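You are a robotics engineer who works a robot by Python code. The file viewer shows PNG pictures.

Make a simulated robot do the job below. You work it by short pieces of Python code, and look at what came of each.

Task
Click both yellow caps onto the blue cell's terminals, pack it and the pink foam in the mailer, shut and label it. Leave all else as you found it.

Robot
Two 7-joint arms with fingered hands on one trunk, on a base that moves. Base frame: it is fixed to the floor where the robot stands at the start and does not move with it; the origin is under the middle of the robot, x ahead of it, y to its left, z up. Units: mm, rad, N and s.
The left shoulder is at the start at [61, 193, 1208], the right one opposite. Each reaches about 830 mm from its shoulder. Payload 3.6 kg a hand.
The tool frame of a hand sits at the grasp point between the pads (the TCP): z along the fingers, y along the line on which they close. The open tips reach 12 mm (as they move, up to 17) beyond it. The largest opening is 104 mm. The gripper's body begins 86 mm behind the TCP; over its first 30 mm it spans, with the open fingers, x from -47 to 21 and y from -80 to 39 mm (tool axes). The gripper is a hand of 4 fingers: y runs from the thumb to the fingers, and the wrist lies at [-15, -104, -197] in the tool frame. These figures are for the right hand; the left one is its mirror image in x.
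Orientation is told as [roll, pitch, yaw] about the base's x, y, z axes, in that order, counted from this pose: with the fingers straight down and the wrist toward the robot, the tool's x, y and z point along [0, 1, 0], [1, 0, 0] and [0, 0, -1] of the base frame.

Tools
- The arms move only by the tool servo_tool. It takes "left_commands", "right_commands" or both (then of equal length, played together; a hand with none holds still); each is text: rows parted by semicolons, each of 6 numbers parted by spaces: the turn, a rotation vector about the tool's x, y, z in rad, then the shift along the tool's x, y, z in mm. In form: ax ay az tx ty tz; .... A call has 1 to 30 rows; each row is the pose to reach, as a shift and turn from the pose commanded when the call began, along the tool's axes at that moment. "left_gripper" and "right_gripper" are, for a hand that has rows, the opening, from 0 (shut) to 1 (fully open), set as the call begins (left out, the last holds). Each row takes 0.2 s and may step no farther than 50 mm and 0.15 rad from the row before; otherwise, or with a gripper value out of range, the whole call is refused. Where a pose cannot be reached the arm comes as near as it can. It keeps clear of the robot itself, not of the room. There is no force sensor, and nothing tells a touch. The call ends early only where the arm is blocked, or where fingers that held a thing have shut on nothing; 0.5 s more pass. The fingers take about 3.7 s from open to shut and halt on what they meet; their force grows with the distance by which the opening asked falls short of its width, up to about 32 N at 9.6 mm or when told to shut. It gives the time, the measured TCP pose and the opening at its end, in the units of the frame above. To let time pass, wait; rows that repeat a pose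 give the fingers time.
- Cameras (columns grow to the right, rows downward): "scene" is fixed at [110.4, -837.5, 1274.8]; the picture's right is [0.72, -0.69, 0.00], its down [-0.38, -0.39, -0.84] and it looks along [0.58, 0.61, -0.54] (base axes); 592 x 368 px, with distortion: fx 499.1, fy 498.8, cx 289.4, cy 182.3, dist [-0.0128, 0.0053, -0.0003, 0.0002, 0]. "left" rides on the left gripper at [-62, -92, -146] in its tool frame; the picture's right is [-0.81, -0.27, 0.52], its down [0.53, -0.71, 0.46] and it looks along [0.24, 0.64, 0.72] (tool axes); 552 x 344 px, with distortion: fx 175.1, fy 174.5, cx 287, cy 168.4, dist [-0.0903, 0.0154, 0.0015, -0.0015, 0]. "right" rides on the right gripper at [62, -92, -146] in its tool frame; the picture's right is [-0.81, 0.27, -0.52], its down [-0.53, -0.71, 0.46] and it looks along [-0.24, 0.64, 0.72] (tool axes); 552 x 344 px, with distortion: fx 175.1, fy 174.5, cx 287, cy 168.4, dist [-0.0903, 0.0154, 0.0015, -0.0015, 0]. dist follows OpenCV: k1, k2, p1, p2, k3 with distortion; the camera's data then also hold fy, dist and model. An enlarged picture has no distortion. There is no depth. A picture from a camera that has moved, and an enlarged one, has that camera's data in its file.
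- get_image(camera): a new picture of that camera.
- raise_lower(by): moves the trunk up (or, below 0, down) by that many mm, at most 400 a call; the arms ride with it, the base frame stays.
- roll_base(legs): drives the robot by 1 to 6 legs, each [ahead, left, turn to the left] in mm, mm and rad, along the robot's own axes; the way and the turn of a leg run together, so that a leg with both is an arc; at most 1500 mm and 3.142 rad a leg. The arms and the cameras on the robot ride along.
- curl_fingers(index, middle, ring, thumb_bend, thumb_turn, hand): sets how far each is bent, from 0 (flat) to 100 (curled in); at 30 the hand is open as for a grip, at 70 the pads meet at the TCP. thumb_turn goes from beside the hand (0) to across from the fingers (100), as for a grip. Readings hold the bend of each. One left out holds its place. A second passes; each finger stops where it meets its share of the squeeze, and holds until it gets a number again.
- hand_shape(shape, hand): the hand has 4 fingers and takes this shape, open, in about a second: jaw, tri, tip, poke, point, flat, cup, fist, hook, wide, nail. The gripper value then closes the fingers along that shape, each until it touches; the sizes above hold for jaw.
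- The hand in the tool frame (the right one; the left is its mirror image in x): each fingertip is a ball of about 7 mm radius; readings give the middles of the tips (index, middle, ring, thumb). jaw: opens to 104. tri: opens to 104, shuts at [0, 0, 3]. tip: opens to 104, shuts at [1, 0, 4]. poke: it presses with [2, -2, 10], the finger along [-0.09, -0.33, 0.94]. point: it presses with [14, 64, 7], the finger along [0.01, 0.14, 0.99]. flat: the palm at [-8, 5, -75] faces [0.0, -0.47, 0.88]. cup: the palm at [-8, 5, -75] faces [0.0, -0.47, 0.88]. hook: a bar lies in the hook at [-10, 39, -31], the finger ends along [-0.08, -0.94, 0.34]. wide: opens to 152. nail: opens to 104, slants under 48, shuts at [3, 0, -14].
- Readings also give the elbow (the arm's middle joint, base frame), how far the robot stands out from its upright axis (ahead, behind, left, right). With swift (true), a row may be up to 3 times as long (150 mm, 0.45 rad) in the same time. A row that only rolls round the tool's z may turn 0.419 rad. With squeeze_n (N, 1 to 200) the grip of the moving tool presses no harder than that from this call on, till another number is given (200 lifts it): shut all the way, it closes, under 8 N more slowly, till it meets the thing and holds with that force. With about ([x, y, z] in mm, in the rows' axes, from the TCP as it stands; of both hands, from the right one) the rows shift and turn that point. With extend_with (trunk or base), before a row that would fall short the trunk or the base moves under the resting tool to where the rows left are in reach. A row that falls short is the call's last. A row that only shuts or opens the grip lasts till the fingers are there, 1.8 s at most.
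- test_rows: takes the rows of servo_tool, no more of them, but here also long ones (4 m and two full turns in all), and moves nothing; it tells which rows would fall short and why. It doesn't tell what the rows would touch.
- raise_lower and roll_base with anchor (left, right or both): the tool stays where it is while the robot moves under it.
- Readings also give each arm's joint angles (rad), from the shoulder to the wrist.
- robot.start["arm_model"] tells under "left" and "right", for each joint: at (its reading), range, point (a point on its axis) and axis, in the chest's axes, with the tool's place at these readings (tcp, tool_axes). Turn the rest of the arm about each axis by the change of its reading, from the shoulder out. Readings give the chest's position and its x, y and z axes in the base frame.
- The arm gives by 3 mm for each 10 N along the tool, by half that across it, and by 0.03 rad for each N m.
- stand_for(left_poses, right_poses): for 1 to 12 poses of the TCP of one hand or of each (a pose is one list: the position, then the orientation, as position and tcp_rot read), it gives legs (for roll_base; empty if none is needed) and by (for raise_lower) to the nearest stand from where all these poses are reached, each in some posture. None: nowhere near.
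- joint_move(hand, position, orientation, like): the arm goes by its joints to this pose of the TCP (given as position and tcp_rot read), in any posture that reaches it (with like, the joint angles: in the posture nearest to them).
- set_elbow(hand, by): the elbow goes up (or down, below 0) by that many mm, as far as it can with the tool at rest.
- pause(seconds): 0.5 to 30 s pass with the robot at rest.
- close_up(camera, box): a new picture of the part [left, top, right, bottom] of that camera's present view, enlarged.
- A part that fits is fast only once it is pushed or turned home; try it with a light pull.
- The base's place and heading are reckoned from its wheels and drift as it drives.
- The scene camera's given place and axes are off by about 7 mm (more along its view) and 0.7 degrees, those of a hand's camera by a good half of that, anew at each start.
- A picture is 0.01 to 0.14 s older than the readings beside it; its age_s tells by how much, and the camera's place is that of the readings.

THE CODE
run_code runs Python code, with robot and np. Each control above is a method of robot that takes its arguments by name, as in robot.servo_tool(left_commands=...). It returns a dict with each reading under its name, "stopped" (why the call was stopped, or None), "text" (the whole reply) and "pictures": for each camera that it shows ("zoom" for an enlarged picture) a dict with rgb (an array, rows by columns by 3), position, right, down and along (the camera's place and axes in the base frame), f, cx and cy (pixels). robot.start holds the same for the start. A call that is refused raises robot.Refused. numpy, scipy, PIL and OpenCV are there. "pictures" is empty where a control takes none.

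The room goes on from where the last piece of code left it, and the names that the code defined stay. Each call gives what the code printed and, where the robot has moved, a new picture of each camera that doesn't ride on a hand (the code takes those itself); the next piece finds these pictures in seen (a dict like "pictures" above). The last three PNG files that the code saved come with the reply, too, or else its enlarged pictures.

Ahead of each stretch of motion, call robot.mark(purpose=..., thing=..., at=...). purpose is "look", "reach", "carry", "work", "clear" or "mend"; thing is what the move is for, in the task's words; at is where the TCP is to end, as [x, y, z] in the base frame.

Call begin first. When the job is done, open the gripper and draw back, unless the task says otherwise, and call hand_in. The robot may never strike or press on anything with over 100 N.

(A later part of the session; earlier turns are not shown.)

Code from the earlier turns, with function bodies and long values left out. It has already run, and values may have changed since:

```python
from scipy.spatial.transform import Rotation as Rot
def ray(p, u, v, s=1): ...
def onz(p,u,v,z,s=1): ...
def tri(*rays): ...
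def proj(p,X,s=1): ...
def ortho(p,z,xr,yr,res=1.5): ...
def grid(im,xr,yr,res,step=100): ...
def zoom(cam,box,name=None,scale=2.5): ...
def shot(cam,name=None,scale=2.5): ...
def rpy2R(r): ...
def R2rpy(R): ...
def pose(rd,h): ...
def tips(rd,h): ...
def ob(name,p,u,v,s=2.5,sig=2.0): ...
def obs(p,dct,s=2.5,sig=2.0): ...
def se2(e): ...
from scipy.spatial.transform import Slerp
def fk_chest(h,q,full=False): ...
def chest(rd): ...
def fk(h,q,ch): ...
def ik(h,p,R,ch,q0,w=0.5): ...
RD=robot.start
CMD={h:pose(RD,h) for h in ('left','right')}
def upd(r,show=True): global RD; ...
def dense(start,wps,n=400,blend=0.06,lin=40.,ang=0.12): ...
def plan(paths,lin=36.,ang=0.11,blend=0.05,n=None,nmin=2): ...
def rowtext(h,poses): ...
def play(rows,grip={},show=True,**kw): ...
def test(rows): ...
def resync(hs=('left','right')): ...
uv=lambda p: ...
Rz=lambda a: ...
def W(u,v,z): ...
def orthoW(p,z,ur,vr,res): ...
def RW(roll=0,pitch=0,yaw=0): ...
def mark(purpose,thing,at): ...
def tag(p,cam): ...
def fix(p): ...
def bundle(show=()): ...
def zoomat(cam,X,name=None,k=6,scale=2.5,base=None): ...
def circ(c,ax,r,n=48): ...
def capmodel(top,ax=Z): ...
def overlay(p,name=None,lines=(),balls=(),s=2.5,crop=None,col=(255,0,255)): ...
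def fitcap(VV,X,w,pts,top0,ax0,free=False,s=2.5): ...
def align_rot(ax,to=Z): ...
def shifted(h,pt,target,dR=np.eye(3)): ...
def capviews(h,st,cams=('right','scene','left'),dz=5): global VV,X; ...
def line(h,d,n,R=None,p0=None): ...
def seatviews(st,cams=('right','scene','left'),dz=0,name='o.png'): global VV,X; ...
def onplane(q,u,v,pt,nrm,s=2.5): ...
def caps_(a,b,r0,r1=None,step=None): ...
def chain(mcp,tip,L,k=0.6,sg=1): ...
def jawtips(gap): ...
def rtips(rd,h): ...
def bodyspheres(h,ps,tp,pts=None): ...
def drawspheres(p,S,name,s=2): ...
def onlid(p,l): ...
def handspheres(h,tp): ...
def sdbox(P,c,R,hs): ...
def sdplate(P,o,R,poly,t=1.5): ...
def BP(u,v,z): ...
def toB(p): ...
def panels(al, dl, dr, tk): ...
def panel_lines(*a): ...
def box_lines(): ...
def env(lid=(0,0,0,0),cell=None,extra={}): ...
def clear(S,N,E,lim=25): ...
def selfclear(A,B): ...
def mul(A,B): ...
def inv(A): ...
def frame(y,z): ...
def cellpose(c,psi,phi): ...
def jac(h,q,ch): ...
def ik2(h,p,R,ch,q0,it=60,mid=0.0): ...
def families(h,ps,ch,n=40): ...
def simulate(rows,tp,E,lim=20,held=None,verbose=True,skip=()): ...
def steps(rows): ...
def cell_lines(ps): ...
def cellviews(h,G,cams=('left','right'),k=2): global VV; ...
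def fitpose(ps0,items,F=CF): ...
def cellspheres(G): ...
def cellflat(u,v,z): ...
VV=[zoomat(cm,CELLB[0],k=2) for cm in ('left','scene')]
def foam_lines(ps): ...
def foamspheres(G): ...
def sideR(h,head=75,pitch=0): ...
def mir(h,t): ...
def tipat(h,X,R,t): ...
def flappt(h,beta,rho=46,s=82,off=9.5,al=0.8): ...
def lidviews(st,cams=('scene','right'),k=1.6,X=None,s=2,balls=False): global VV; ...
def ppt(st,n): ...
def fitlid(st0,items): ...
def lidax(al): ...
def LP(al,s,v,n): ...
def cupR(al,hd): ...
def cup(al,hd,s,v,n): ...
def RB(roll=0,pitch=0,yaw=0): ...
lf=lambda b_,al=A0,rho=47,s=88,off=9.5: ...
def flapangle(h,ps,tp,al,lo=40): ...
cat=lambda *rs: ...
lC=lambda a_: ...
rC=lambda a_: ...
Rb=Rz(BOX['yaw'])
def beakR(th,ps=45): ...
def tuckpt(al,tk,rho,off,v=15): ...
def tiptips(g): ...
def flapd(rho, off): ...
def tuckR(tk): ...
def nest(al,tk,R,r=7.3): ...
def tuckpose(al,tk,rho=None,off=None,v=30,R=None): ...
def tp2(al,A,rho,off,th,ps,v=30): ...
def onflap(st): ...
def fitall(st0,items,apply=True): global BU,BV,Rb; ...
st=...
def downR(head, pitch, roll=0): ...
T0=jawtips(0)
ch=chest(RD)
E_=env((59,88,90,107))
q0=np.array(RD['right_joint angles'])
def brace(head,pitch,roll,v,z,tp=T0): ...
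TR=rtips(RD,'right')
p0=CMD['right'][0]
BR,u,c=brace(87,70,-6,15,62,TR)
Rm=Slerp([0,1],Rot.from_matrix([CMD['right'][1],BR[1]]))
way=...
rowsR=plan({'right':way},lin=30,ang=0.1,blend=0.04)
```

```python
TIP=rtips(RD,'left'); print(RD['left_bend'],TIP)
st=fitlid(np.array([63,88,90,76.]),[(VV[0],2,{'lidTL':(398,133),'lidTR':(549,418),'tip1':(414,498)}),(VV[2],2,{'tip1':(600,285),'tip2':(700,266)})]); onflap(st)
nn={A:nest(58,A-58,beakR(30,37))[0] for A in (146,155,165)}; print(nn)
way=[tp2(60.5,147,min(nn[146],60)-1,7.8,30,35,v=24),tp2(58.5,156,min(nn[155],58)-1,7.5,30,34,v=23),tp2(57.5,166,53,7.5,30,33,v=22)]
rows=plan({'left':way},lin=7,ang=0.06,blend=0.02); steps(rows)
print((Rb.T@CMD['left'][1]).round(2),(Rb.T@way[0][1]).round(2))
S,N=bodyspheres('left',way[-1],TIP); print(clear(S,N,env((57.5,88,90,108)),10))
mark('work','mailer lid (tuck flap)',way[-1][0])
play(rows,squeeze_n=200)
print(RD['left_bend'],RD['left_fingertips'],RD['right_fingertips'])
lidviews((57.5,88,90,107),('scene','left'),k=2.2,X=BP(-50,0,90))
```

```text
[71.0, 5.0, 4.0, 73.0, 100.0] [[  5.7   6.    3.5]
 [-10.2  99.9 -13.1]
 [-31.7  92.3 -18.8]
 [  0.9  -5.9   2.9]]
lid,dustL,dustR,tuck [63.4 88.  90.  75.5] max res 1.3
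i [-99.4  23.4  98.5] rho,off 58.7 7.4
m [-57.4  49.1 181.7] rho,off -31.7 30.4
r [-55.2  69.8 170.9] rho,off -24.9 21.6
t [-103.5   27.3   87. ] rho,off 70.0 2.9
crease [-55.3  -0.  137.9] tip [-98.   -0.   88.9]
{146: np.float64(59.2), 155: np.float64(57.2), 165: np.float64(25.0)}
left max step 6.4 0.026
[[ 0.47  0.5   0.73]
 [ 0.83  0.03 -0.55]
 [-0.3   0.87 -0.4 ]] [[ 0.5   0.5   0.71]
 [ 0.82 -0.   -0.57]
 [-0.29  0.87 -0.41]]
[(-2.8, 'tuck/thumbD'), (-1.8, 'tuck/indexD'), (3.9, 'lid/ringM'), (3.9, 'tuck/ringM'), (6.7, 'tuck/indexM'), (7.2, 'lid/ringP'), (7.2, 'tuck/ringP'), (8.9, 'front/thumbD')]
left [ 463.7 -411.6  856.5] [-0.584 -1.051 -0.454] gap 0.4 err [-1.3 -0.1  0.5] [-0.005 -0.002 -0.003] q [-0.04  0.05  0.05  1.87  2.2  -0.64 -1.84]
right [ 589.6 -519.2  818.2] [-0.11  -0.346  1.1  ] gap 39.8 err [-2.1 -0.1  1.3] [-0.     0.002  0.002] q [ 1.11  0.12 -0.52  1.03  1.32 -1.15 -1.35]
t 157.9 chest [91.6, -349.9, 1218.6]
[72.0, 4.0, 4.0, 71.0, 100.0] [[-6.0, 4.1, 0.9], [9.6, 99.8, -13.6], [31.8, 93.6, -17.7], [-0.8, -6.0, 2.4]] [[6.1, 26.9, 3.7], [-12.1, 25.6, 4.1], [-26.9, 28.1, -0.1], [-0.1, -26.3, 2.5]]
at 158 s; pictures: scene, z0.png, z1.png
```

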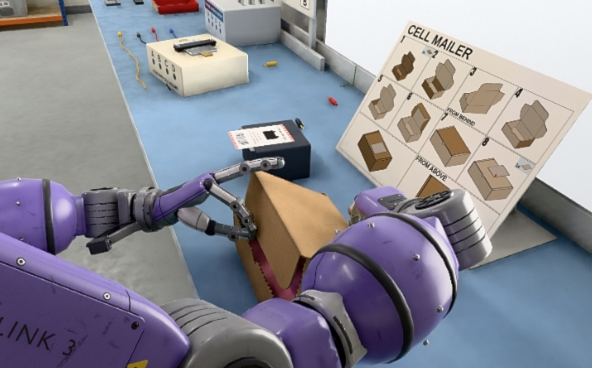

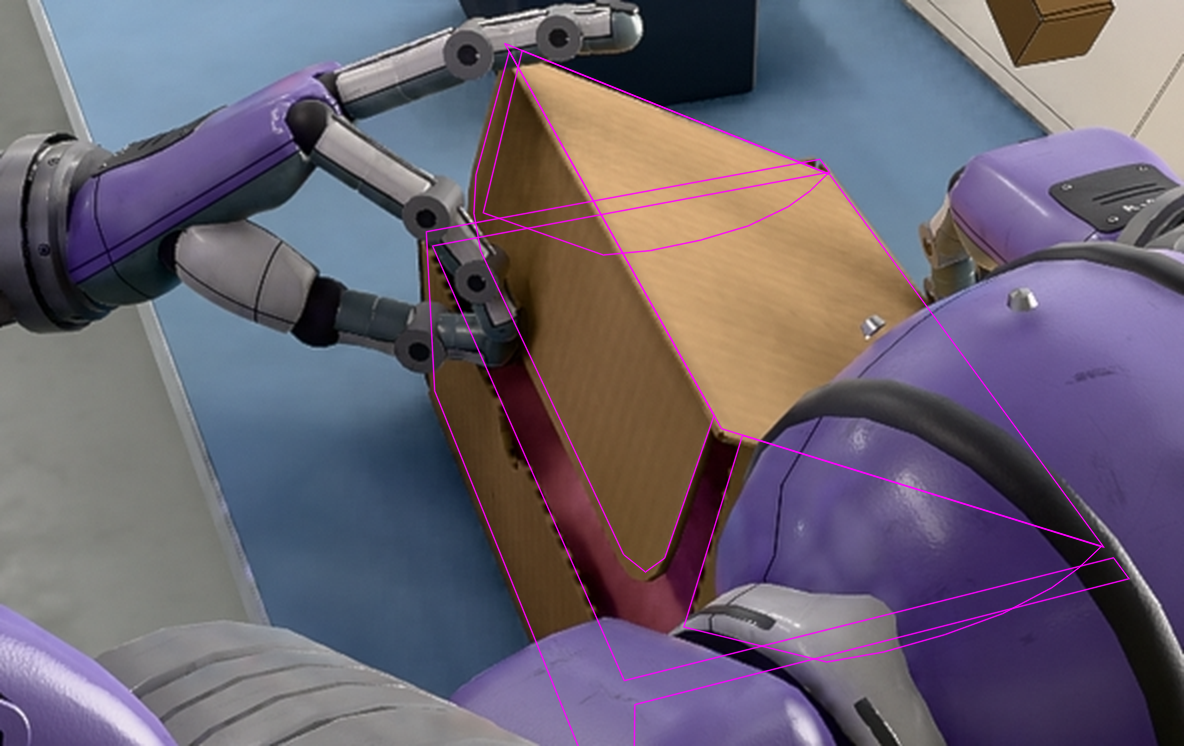

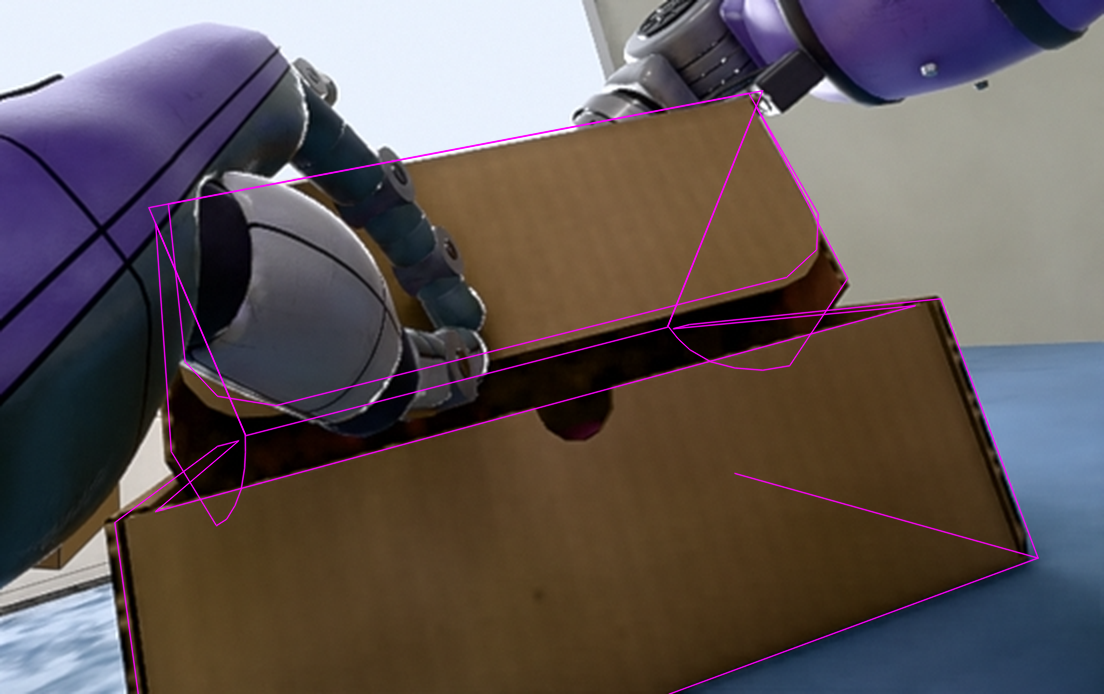

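```python
st=fitall(np.array([58,88,90,107.]),[(VV[0],2,{'lidTR':(719,436),'tip1':(560,440),'tip2':(615,550),(-75,115,72):(420,240)}),(VV[1],2,{(-75,-115,72):(938,298),(-75,-115,0):(1031,559),(-75,115,72):(107,523),'tip1':(600,332),'tip2':(750,293)})])
onflap(st)
MB={1:([4,10,30,46,55,70],[[9.6,99.8,-13.6],[9.5,92.5,-9.4],[11,59.7,4.2],[9.5,37.1,6],[11,26,4],[11,7,4]]),2:([4,13,30,54,70],[[31.8,93.6,-17.7],[31.6,83.7,-12.1],[28,59.8,-.3],[26.4,26.9,1.],[27,8,0]])}
def bendtip(i,b): return np.array([np.interp(b,MB[i][0],np.array(MB[i][1])[:,k]) for k in range(3)])
pL,RL=pose(RD,'left')
for dz in (0,-9):
  for b in (20,30,40,45,50):
    out=[]
    for i in (1,2):
        x=toB(pL+RL@bendtip(i,b)+[0,0,dz]); d=np.hypot(73.5-x[0],x[2]-73.5); out.append((x,round(np.degrees(np.arctan2(73.5-x[0],x[2]-73.5)+np.arcsin(8/d)),1)))
    T_=rtips(RD,'left'); T_[1]=mir('left',bendtip(1,b)); T_[2]=mir('left',bendtip(2,b)); al=max(o[1] for o in out)
    print(dz,b,out,clear(*bodyspheres('left',(pL+[0,0,dz],RL),T_),env((al,88,90,107)),4))
```

```text
box shift [-0.8  1. ] yaw deg 1.0 state [ 58.4  88.   90.  105.9] max res 2.1
i [-71.   22.8 101.3] rho,off 51.8 8.2
m [-26.2  43.2 186.1] rho,off -42.0 -12.0
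r [-21.4  63.9 176.4] rho,off -33.9 -19.3
t [-72.4  26.4  90.5] rho,off 62.6 6.6
crease [-49.1  -0.  149. ] tip [-66.8  -0.   86.4]
0 20 [(array([-29.8,  37.7, 160.8]), np.float64(53.2)), (array([-24.5,  56.8, 155.4]), np.float64(53.7))] [(-9.8, 'tuck/ringM'), (-9.3, 'lid/ringM'), (-7.8, 'lid/ringD'), (-5.9, 'tuck/ringD'), (-4.7, 'lid/middleD'), (-4.7, 'tuck/middleD'), (-4.5, 'lid/middleM'), (-4.5, 'tuck/middleM'), (-0.9, 'tuck/indexD'), (-0.0, 'tuck/thumbD')]
0 30 [(array([-32.7,  34.6, 143.6]), np.float64(60.2)), (array([-27.6,  51.2, 140.9]), np.float64(60.1))] [(-5.9, 'lid/ringM'), (-5.9, 'tuck/ringM'), (-2.6, 'tuck/thumbD'), (-2.5, 'lid/ringD'), (-2.3, 'lid/middleM'), (-2.3, 'tuck/middleM'), (-1.0, 'lid/middleD'), (-0.8, 'tuck/middleD'), (0.6, 'tuck/indexD'), (1.6, 'tuck/ringD'), (2.5, 'lid/ringP'), (2.5, 'tuck/ringP')]
0 40 [(array([-39.4,  33.3, 131.1]), np.float64(66.6)), (array([-34.3,  50.5, 128.9]), np.float64(66.6))] [(-1.9, 'tuck/thumbD'), (-0.8, 'lid/middleD'), (-0.8, 'lid/ringD'), (0.2, 'tuck/indexD')]
0 45 [(array([-42.7,  32.7, 124.9]), np.float64(69.7)), (array([-37.7,  50.1, 122.9]), np.float64(69.8))] [(-2.2, 'tuck/thumbD'), (-0.8, 'lid/ringD'), (-0.7, 'lid/middleD'), (-0.6, 'tuck/indexD'), (3.0, 'tuck/indexM')]
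0 50 [(array([-46.2,  33.6, 119.5]), np.float64(72.6)), (array([-41.1,  49.7, 117. ]), np.float64(73.0))] [(-2.9, 'tuck/thumbD'), (-2.0, 'tuck/indexD'), (-0.7, 'lid/ringD'), (0.2, 'lid/middleD'), (0.8, 'lid/indexM'), (0.8, 'tuck/indexM'), (1.0, 'lid/indexD')]
-9 20 [(array([-29.8,  37.7, 151.8]), np.float64(56.4)), (array([-24.5,  56.8, 146.4]), np.float64(57.1))] [(-9.7, 'lid/ringM'), (-8.8, 'tuck/ringM'), (-7.0, 'lid/ringD'), (-6.6, 'lid/middleM'), (-6.6, 'tuck/middleM'), (-5.3, 'lid/middleD'), (-5.2, 'tuck/middleD'), (-2.3, 'tuck/indexD'), (-0.8, 'tuck/ringD'), (-0.2, 'tuck/thumbD'), (0.9, 'front/thumbD'), (3.4, 'tuck/ringP')]
-9 30 [(array([-32.7,  34.6, 134.6]), np.float64(63.8)), (array([-27.6,  51.2, 131.9]), np.float64(63.9))] [(-5.9, 'lid/ringM'), (-5.9, 'tuck/ringM'), (-3.4, 'tuck/thumbD'), (-1.9, 'lid/middleM'), (-1.9, 'tuck/middleM'), (-1.8, 'lid/ringD'), (-1.6, 'lid/ringP'), (-1.6, 'tuck/ringP'), (-0.8, 'tuck/indexD'), (-0.7, 'lid/middleD'), (0.9, 'front/thumbD'), (2.3, 'tuck/middleD')]
-9 40 [(array([-39.4,  33.3, 122.1]), np.float64(70.4)), (array([-34.3,  50.5, 119.9]), np.float64(70.6))] [(-2.7, 'tuck/thumbD'), (-1.3, 'tuck/indexD'), (-0.8, 'lid/ringD'), (-0.5, 'lid/middleD'), (0.9, 'front/thumbD'), (2.1, 'tuck/indexM')]
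-9 45 [(array([-42.7,  32.7, 115.9]), np.float64(73.7)), (array([-37.7,  50.1, 113.9]), np.float64(73.9))] [(-3.1, 'tuck/thumbD'), (-2.3, 'tuck/indexD'), (-0.8, 'lid/ringD'), (-0.3, 'lid/middleD'), (0.3, 'tuck/indexM'), (0.9, 'front/thumbD'), (2.0, 'lid/indexM'), (2.5, 'lid/indexD')]
-9 50 [(array([-46.2,  33.6, 110.5]), np.float64(76.5)), (array([-41.1,  49.7, 108. ]), np.float64(77.1))] [(-3.9, 'tuck/thumbD'), (-3.7, 'tuck/indexD'), (-1.8, 'lid/indexD'), (-1.7, 'lid/indexM'), (-1.7, 'tuck/indexM'), (-0.8, 'lid/ringD'), (0.6, 'lid/middleD'), (0.9, 'front/thumbD')]
at 158 s; pictures: none, as the robot has not moved
```

```python
mark('work','mailer lid',CMD['left'][0]+Rb@[-2,0,-3])
r=robot.curl_fingers(middle=45,ring=45,hand='left'); upd(r,False); print(RD['left_bend'],RD['left_fingertips'],RD['clock'])
b=min(RD['left_bend'][1:3]); n=int(np.clip(np.ceil(((45-b)/14-0.5)/0.2),2,10)); print(n)
play({'left':line('left',Rb@[-2,0,-3],n)})
print(RD['left_bend'],RD['left_fingertips'])
lidviews((70,88,90,107),('scene','left'),k=2.2,X=BP(-50,0,90))
```

```text
[73.0, 33.0, 35.0, 69.0, 100.0] [[-6.2, 1.3, 0.5], [10.4, 53.8, 8.2], [29.1, 54.0, 1.8], [0.3, -14.5, 3.8]] 159.2
2
left [ 463.8 -410.7  855.1] [-0.56  -1.058 -0.471] gap 1.6 err [ 0.6 -0.   2.1] [ 0.002 -0.013  0.001] q [-0.04  0.04  0.05  1.87  2.2  -0.65 -1.86]
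right [ 589.6 -519.3  818. ] [-0.11  -0.348  1.1  ] gap 39.8 err [-2.1 -0.2  1.1] [0.001 0.001 0.002] q [ 1.11  0.12 -0.52  1.03  1.32 -1.15 -1.35]
t 160.2 chest [91.7, -350.1, 1218.5]
[73.0, 35.0, 36.0, 70.0, 100.0] [[-5.3, 1.3, 0.2], [11.0, 52.4, 6.1], [28.4, 50.9, 1.3], [0.8, -13.8, 5.0]]
at 160 s; pictures: scene, z0.png, z1.png
```

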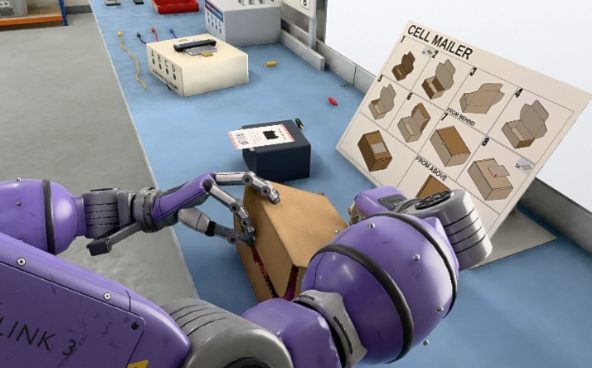

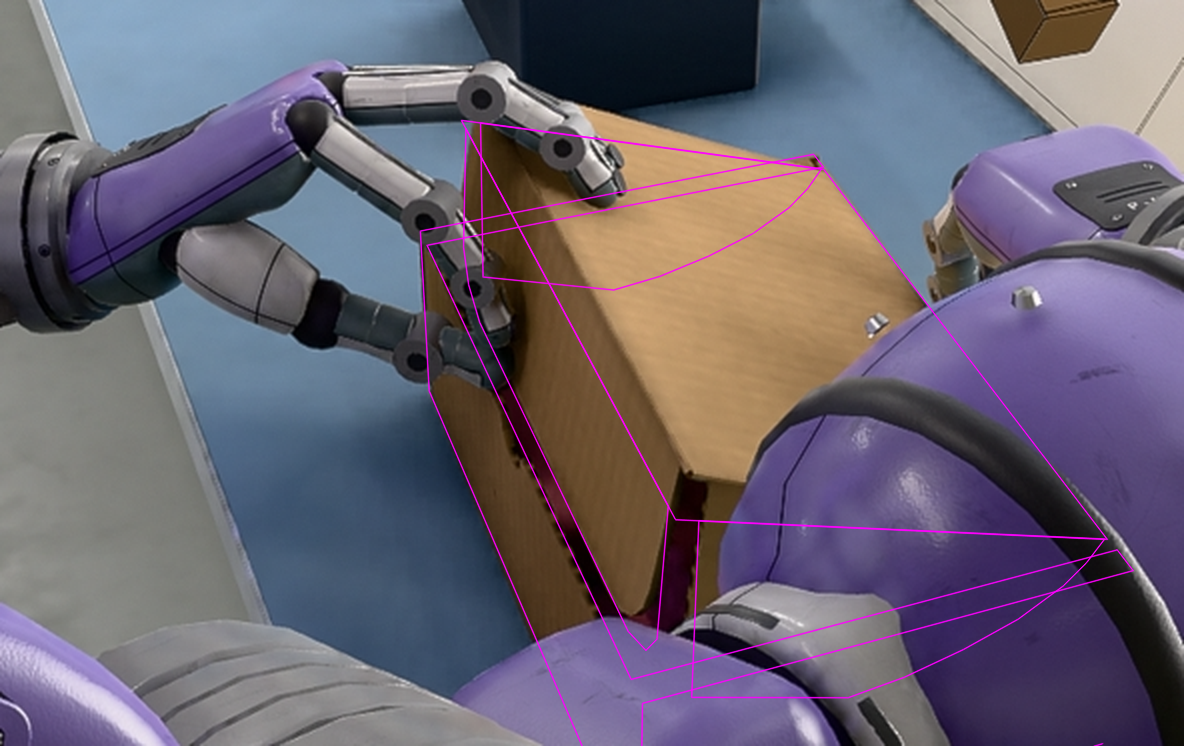

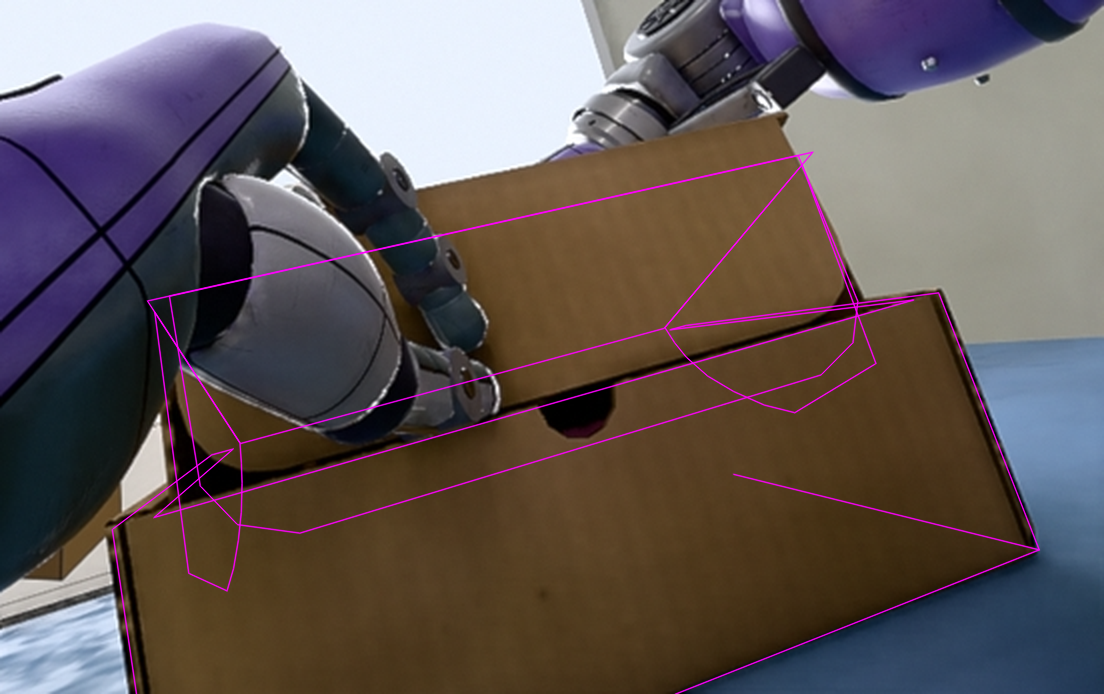

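```python
a=zoomat('scene',BP(-68,-60,90),'a.png',k=5)
b=zoomat('left',BP(-70,-30,80),'b.png',k=4)
c=zoomat('scene',BP(-70,50,90),'c.png',k=5)
print([toB(t) for t in tips(RD,'left')])
```

```text
[array([-72.9,  24.6,  97.5]), array([-35.6,  34.1, 135.4]), array([-31.3,  51.3, 131.5]), array([-73.8,  27.3,  80.8])]
at 160 s; pictures: a.png, b.png, c.png
```

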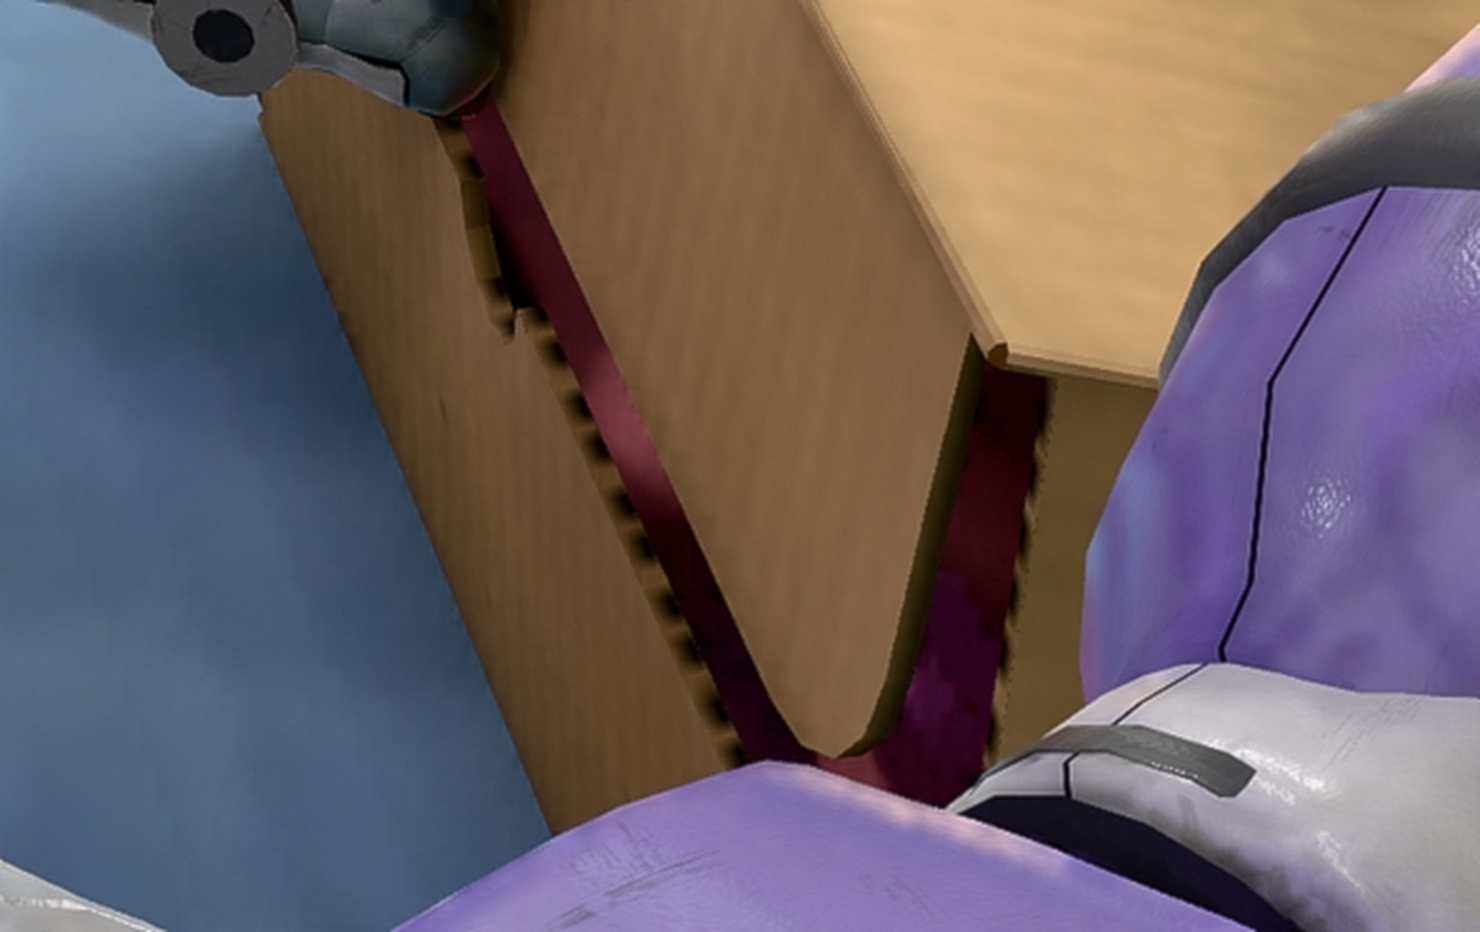

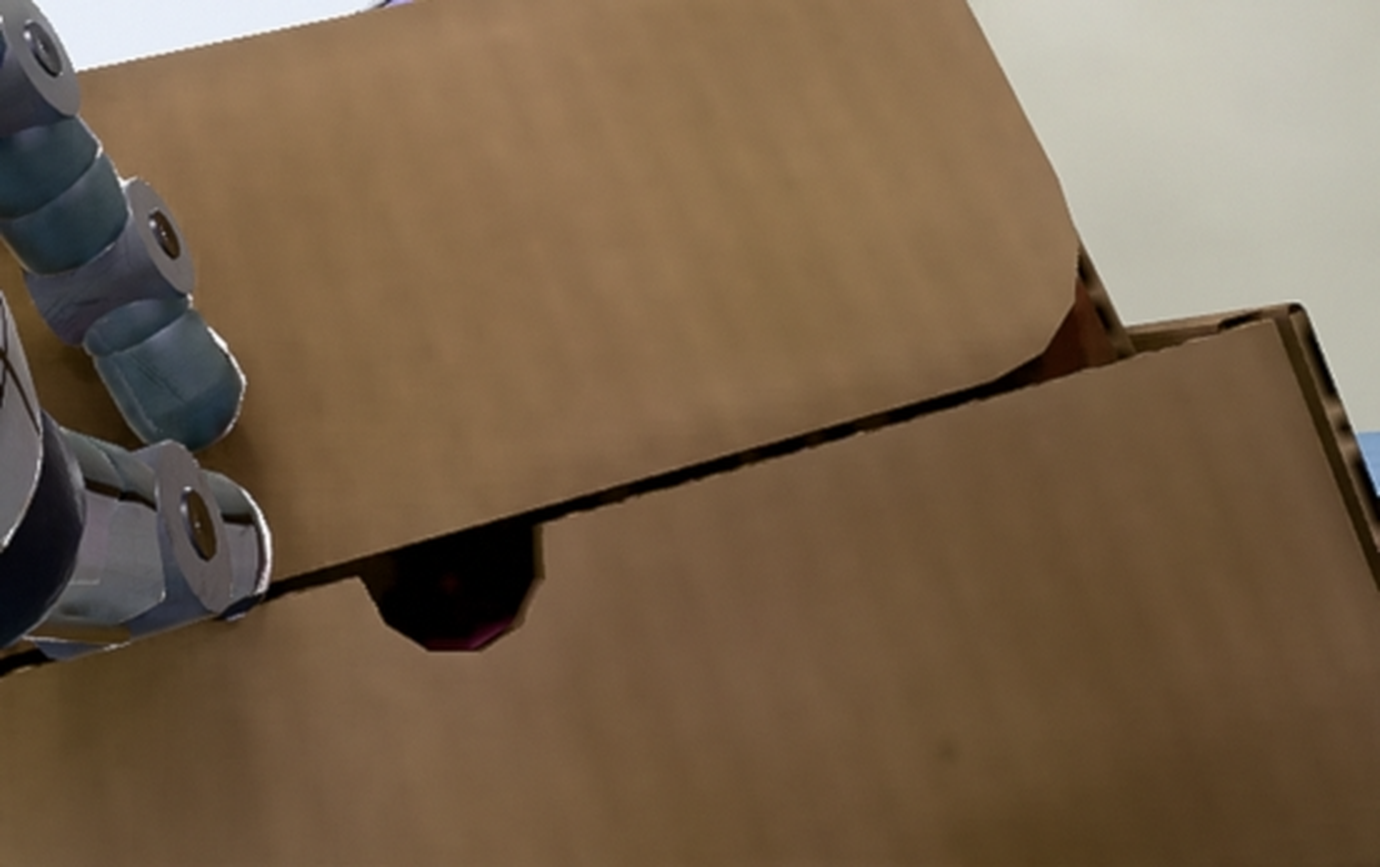

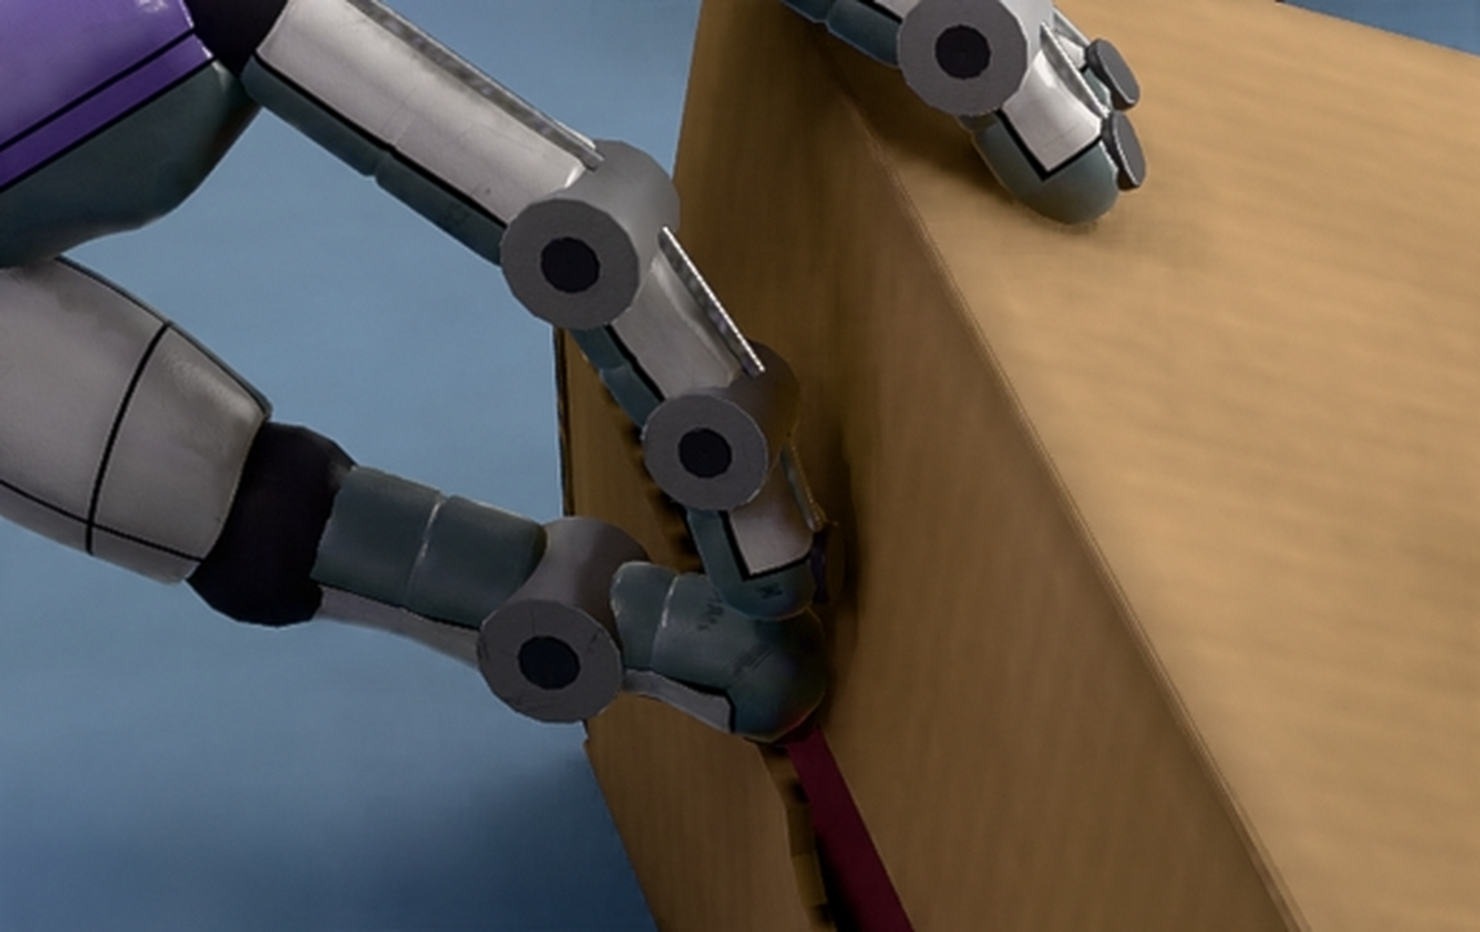

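```python
mark('work','mailer lid',CMD['left'][0])
r=robot.curl_fingers(index=67,middle=46,ring=46,thumb_turn=72,hand='left'); upd(r); print(RD['left_bend'],RD['left_fingertips'])
print([toB(t) for t in tips(RD,'left')])
lidviews((67,88,90,107),('scene','left'),k=3,X=BP(-60,0,95))
```

```text
left [ 463.2 -412.1  853.8] [-0.574 -1.049 -0.469] gap 18.1 err [-0.  -1.4  0.8] [ 0.    -0.002 -0.009] q [-0.04  0.05  0.05  1.87  2.2  -0.65 -1.84]
right [ 589.6 -519.5  818.2] [-0.11  -0.348  1.1  ] gap 39.8 err [-2.1 -0.4  1.3] [0.001 0.001 0.002] q [ 1.11  0.12 -0.52  1.03  1.32 -1.15 -1.35]
t 161.5 chest [91.7, -350.3, 1218.5]
[69.0, 43.0, 43.0, 73.0, 78.0] [[-6.2, 10.2, 2.6], [11.0, 41.3, 4.4], [28.0, 41.6, 0.9], [-34.3, -8.5, -1.5]]
[array([-67.2,  20.9, 103.2]), array([-41.9,  33.7, 124.8]), array([-35.8,  49.7, 121.9]), array([-93.3,   0.3,  96.3])]
at 162 s; pictures: scene, z0.png, z1.png
```

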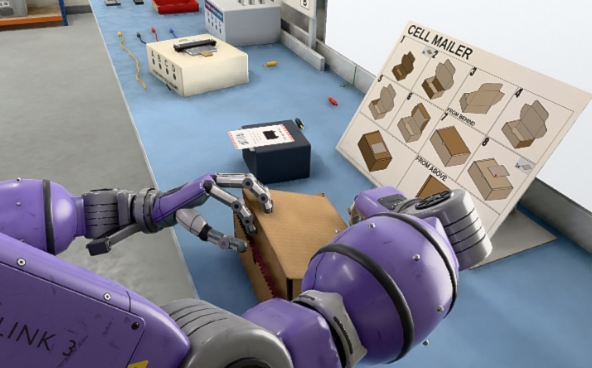

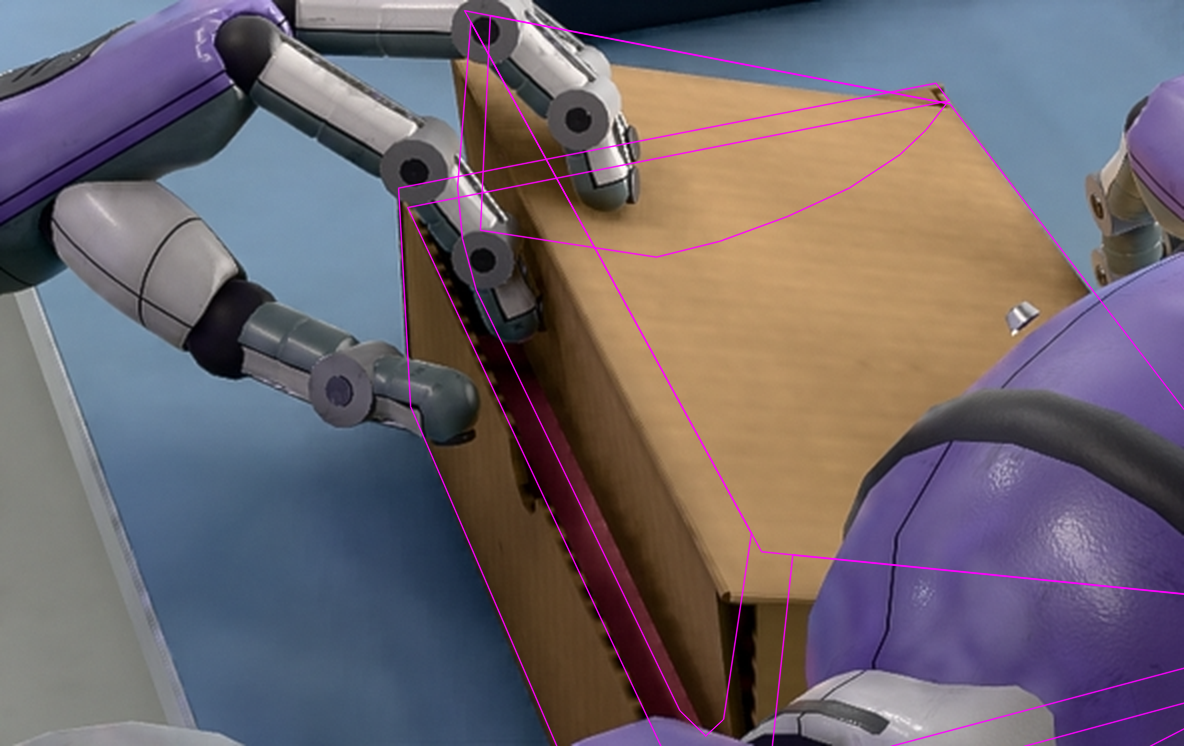

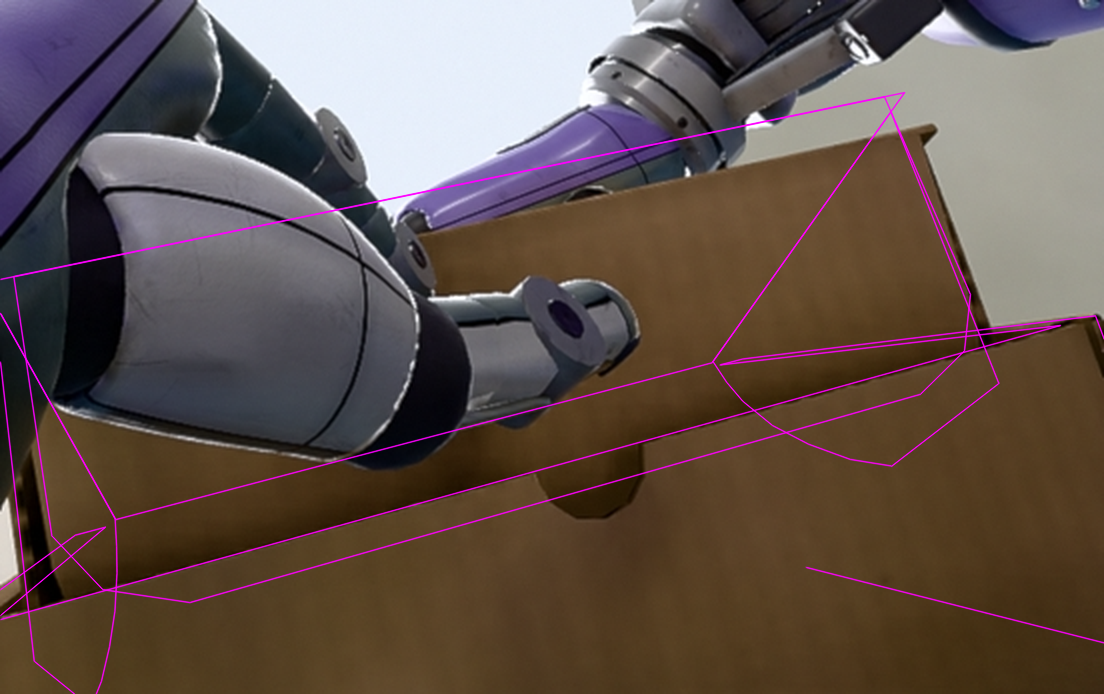

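```python
st=fitall(np.array([71,88,90,112.]),[(VV[0],2,{'lidTR':(726,597),'lidTL':(455,61),'tip1':(590,490),'tip2':(690,698),(-75,115,72):(399,192)}),(VV[1],2,{(-75,-115,72):(1096,317),'lidTR':(934,129)})])
onflap(st)
a=zoomat('scene',W(705,92,833),'a.png',k=5)
LC=np.array([W(657.3,134.9,833.5),W(649.7,58.1,833.5),W(764.6,47.6,833.5),W(771.1,123.5,833.5)])
overlay(a,'a.png',[np.vstack([LC,LC[:1]])]); LAB2=a
shot('left','b.png')
```

```text
box shift [-0.4 -0.5] yaw deg -0.5 state [ 71.9  88.   90.  113.2] max res 2.0
i [-66.9  20.8 103.2] rho,off 14.5 4.8
m [-41.8  33.7 124.8] rho,off -4.7 -22.2
r [-35.8  49.8 121.9] rho,off -1.3 -27.8
t [-92.9  -0.1  96.3] rho,off 19.1 31.3
crease [-63.4  -0.  118.1] tip [-57.6   0.   53.4]
at 162 s; pictures: a.png, b.png
```

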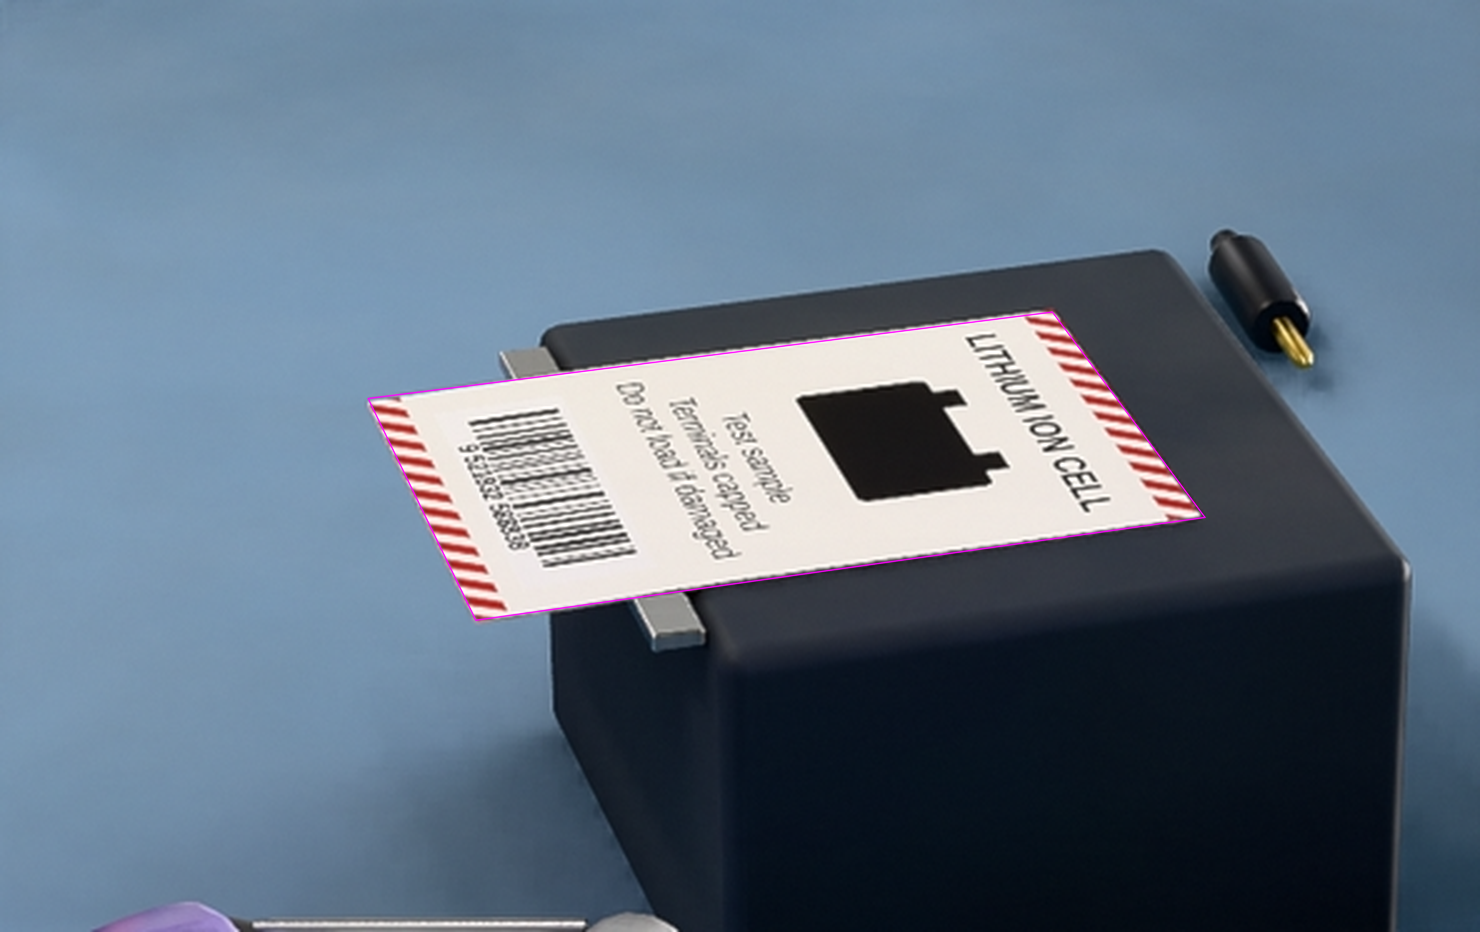

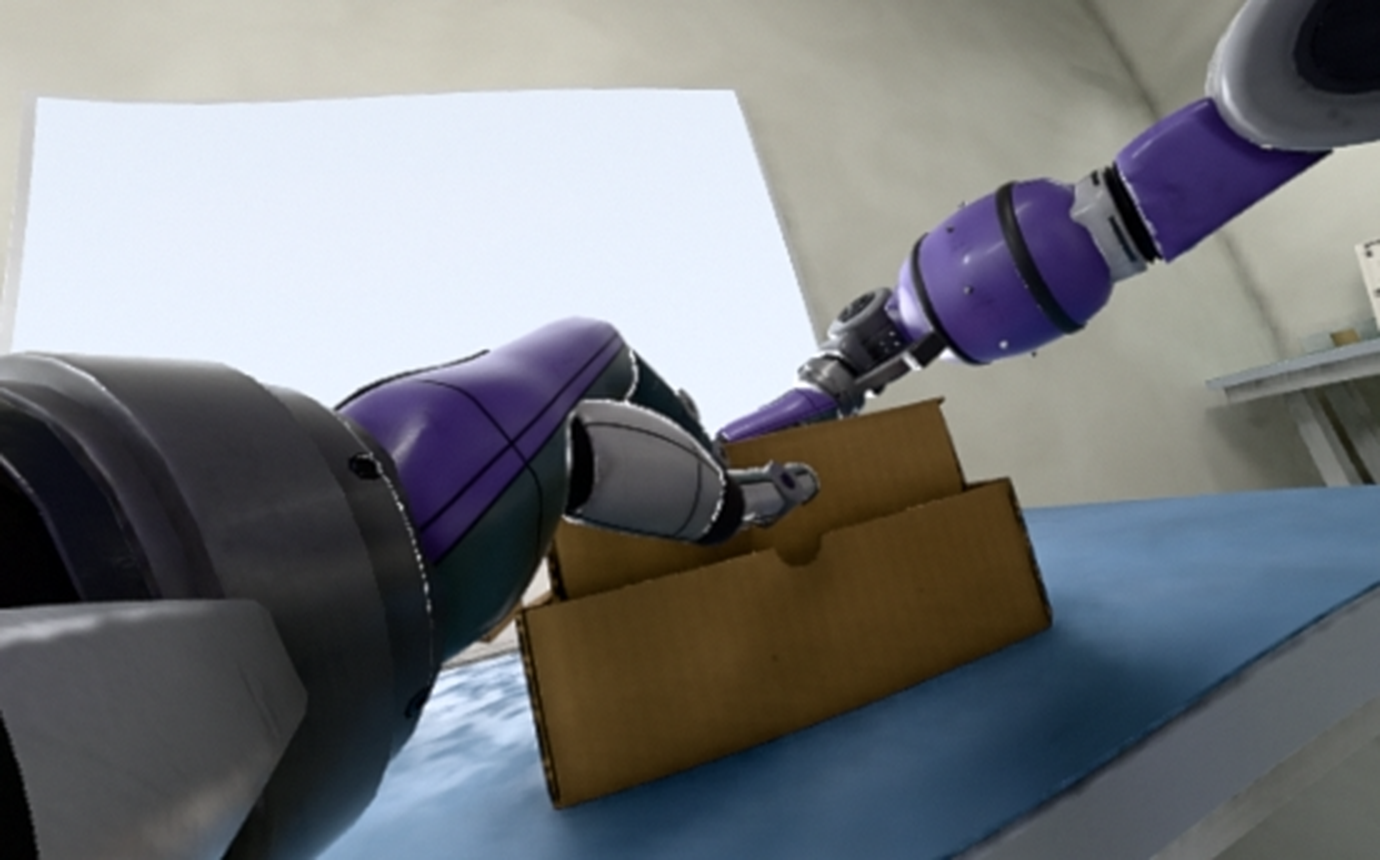

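```python
TR=rtips(RD,'right'); TR[3]=[0,-28,2.4]
RP=downR(85,89,0)
def rpress(al,s=124,v=-22,n=-8.5): return tipat('right',LP(al,s,v,n),RP,TR[0])
Rm=Slerp([0,1],Rot.from_matrix([CMD['right'][1],RP])); p0=CMD['right'][0]
e=rpress(71.9,n=-9)
way=[(p0+Rb@[6,-3,30],Rm(0.2).as_matrix()),(BP(55,-28,116),Rm(0.6).as_matrix()),(e[0]+Rb@[14,0,14],RP),e]
rowsR=plan({'right':way},lin=30,ang=0.1,blend=0.05)
simulate(rowsR,{'right':TR},env(tuple(st)),10); steps(rowsR)
print([min(c[0] for c in clear(*bodyspheres('right',ps,TR),env(tuple(st)),80)) for ps in rowsR['right']])
r=test(rowsR)
```

```text
rows 8 ik 0.1 self (36.1, 'middleD', 'indexM', 7) {'right': array([ 1.04,  0.39, -0.74,  1.83,  1.09, -1.42, -0.52])}
[(-1.2, 'r:lid/thumbD', 7), (0.3, 'r:lid/indexD', 7), (5.4, 'r:lid/thumbP', 0), (5.5, 'r:lid/middleD', 7), (5.6, 'r:back/thumbP', 0), (6.1, 'r:back/indexD', 0), (6.6, 'r:back/thumbD', 0), (9.4, 'r:lid/indexM', 0)]
right max step 29.4 0.077
[5.4, 8.6, 11.0, 16.8, 16.7, 16.3, 6.9, -1.2]
every row is in reach
right fingertips at the last pose, as now bent (base frame): [[468.0, -469.0, 880.0], [482.0, -478.0, 880.0], [497.0, -485.0, 884.0], [446.0, -518.0, 881.0]]
at 162 s; pictures: scene
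```

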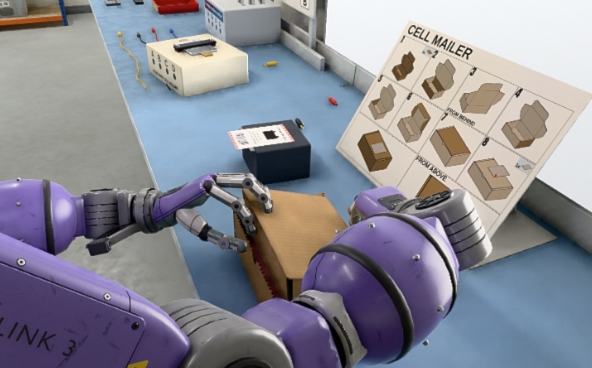

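```python
mark('reach','mailer lid',e[0])
pl,Rl=CMD['left']
Lw=[(pl+Rb@d,Rl) for d in ([-5,0,5],[-16,3,14],[-32,12,21],[-44,22,23])]
rows={'right':rowsR['right']+[e]*4,'left':[CMD['left']]*len(rowsR['right'])+Lw}
simulate({'left':Lw},{},env((71.9,88,90,103)),6)
play(rows)
print(RD['left_bend'],RD['left_fingertips'])
lidviews((71.9,88,90,102),('scene','left','right'),k=2,X=BP(-60,0,85))
```

```text
rows 4 ik 0.0 self (112.3, 'middleD', 'indexP', 0) {'left': array([-0.19,  0.04,  0.14,  2.01,  2.19, -0.71, -1.78])}
[(-0.7, 'l:tuck/indexD', 0), (3.2, 'l:lid/indexD', 0), (4.8, 'l:lid/indexM', 0), (4.8, 'l:tuck/indexM', 0), (5.3, 'l:lid/ringD', 0)]
left [ 433.2 -372.4  876.3] [-0.58  -1.045 -0.456] gap 20.2 err [ 0.1 -0.6  0.3] [-0.001  0.003 -0.002] q [-0.2   0.13  0.08  2.02  2.31 -0.63 -1.86]
right [ 460.5 -495.7  886.4] [ 0.    -0.017  1.039] gap 38.4 err [ 0.9 -0.   2.6] [-0.     0.     0.004] q [ 1.02  0.35 -0.68  1.83  1.06 -1.48 -0.55]
t 165.1 chest [91.6, -348.7, 1217.0]
[66.0, 53.0, 49.0, 73.0, 77.0] [[-6.1, 10.9, 3.7], [10.8, 30.1, 2.5], [27.7, 35.5, -1.1], [-34.3, -8.5, -1.5]]
at 165 s; pictures: scene, z0.png, z1.png, z2.png
```

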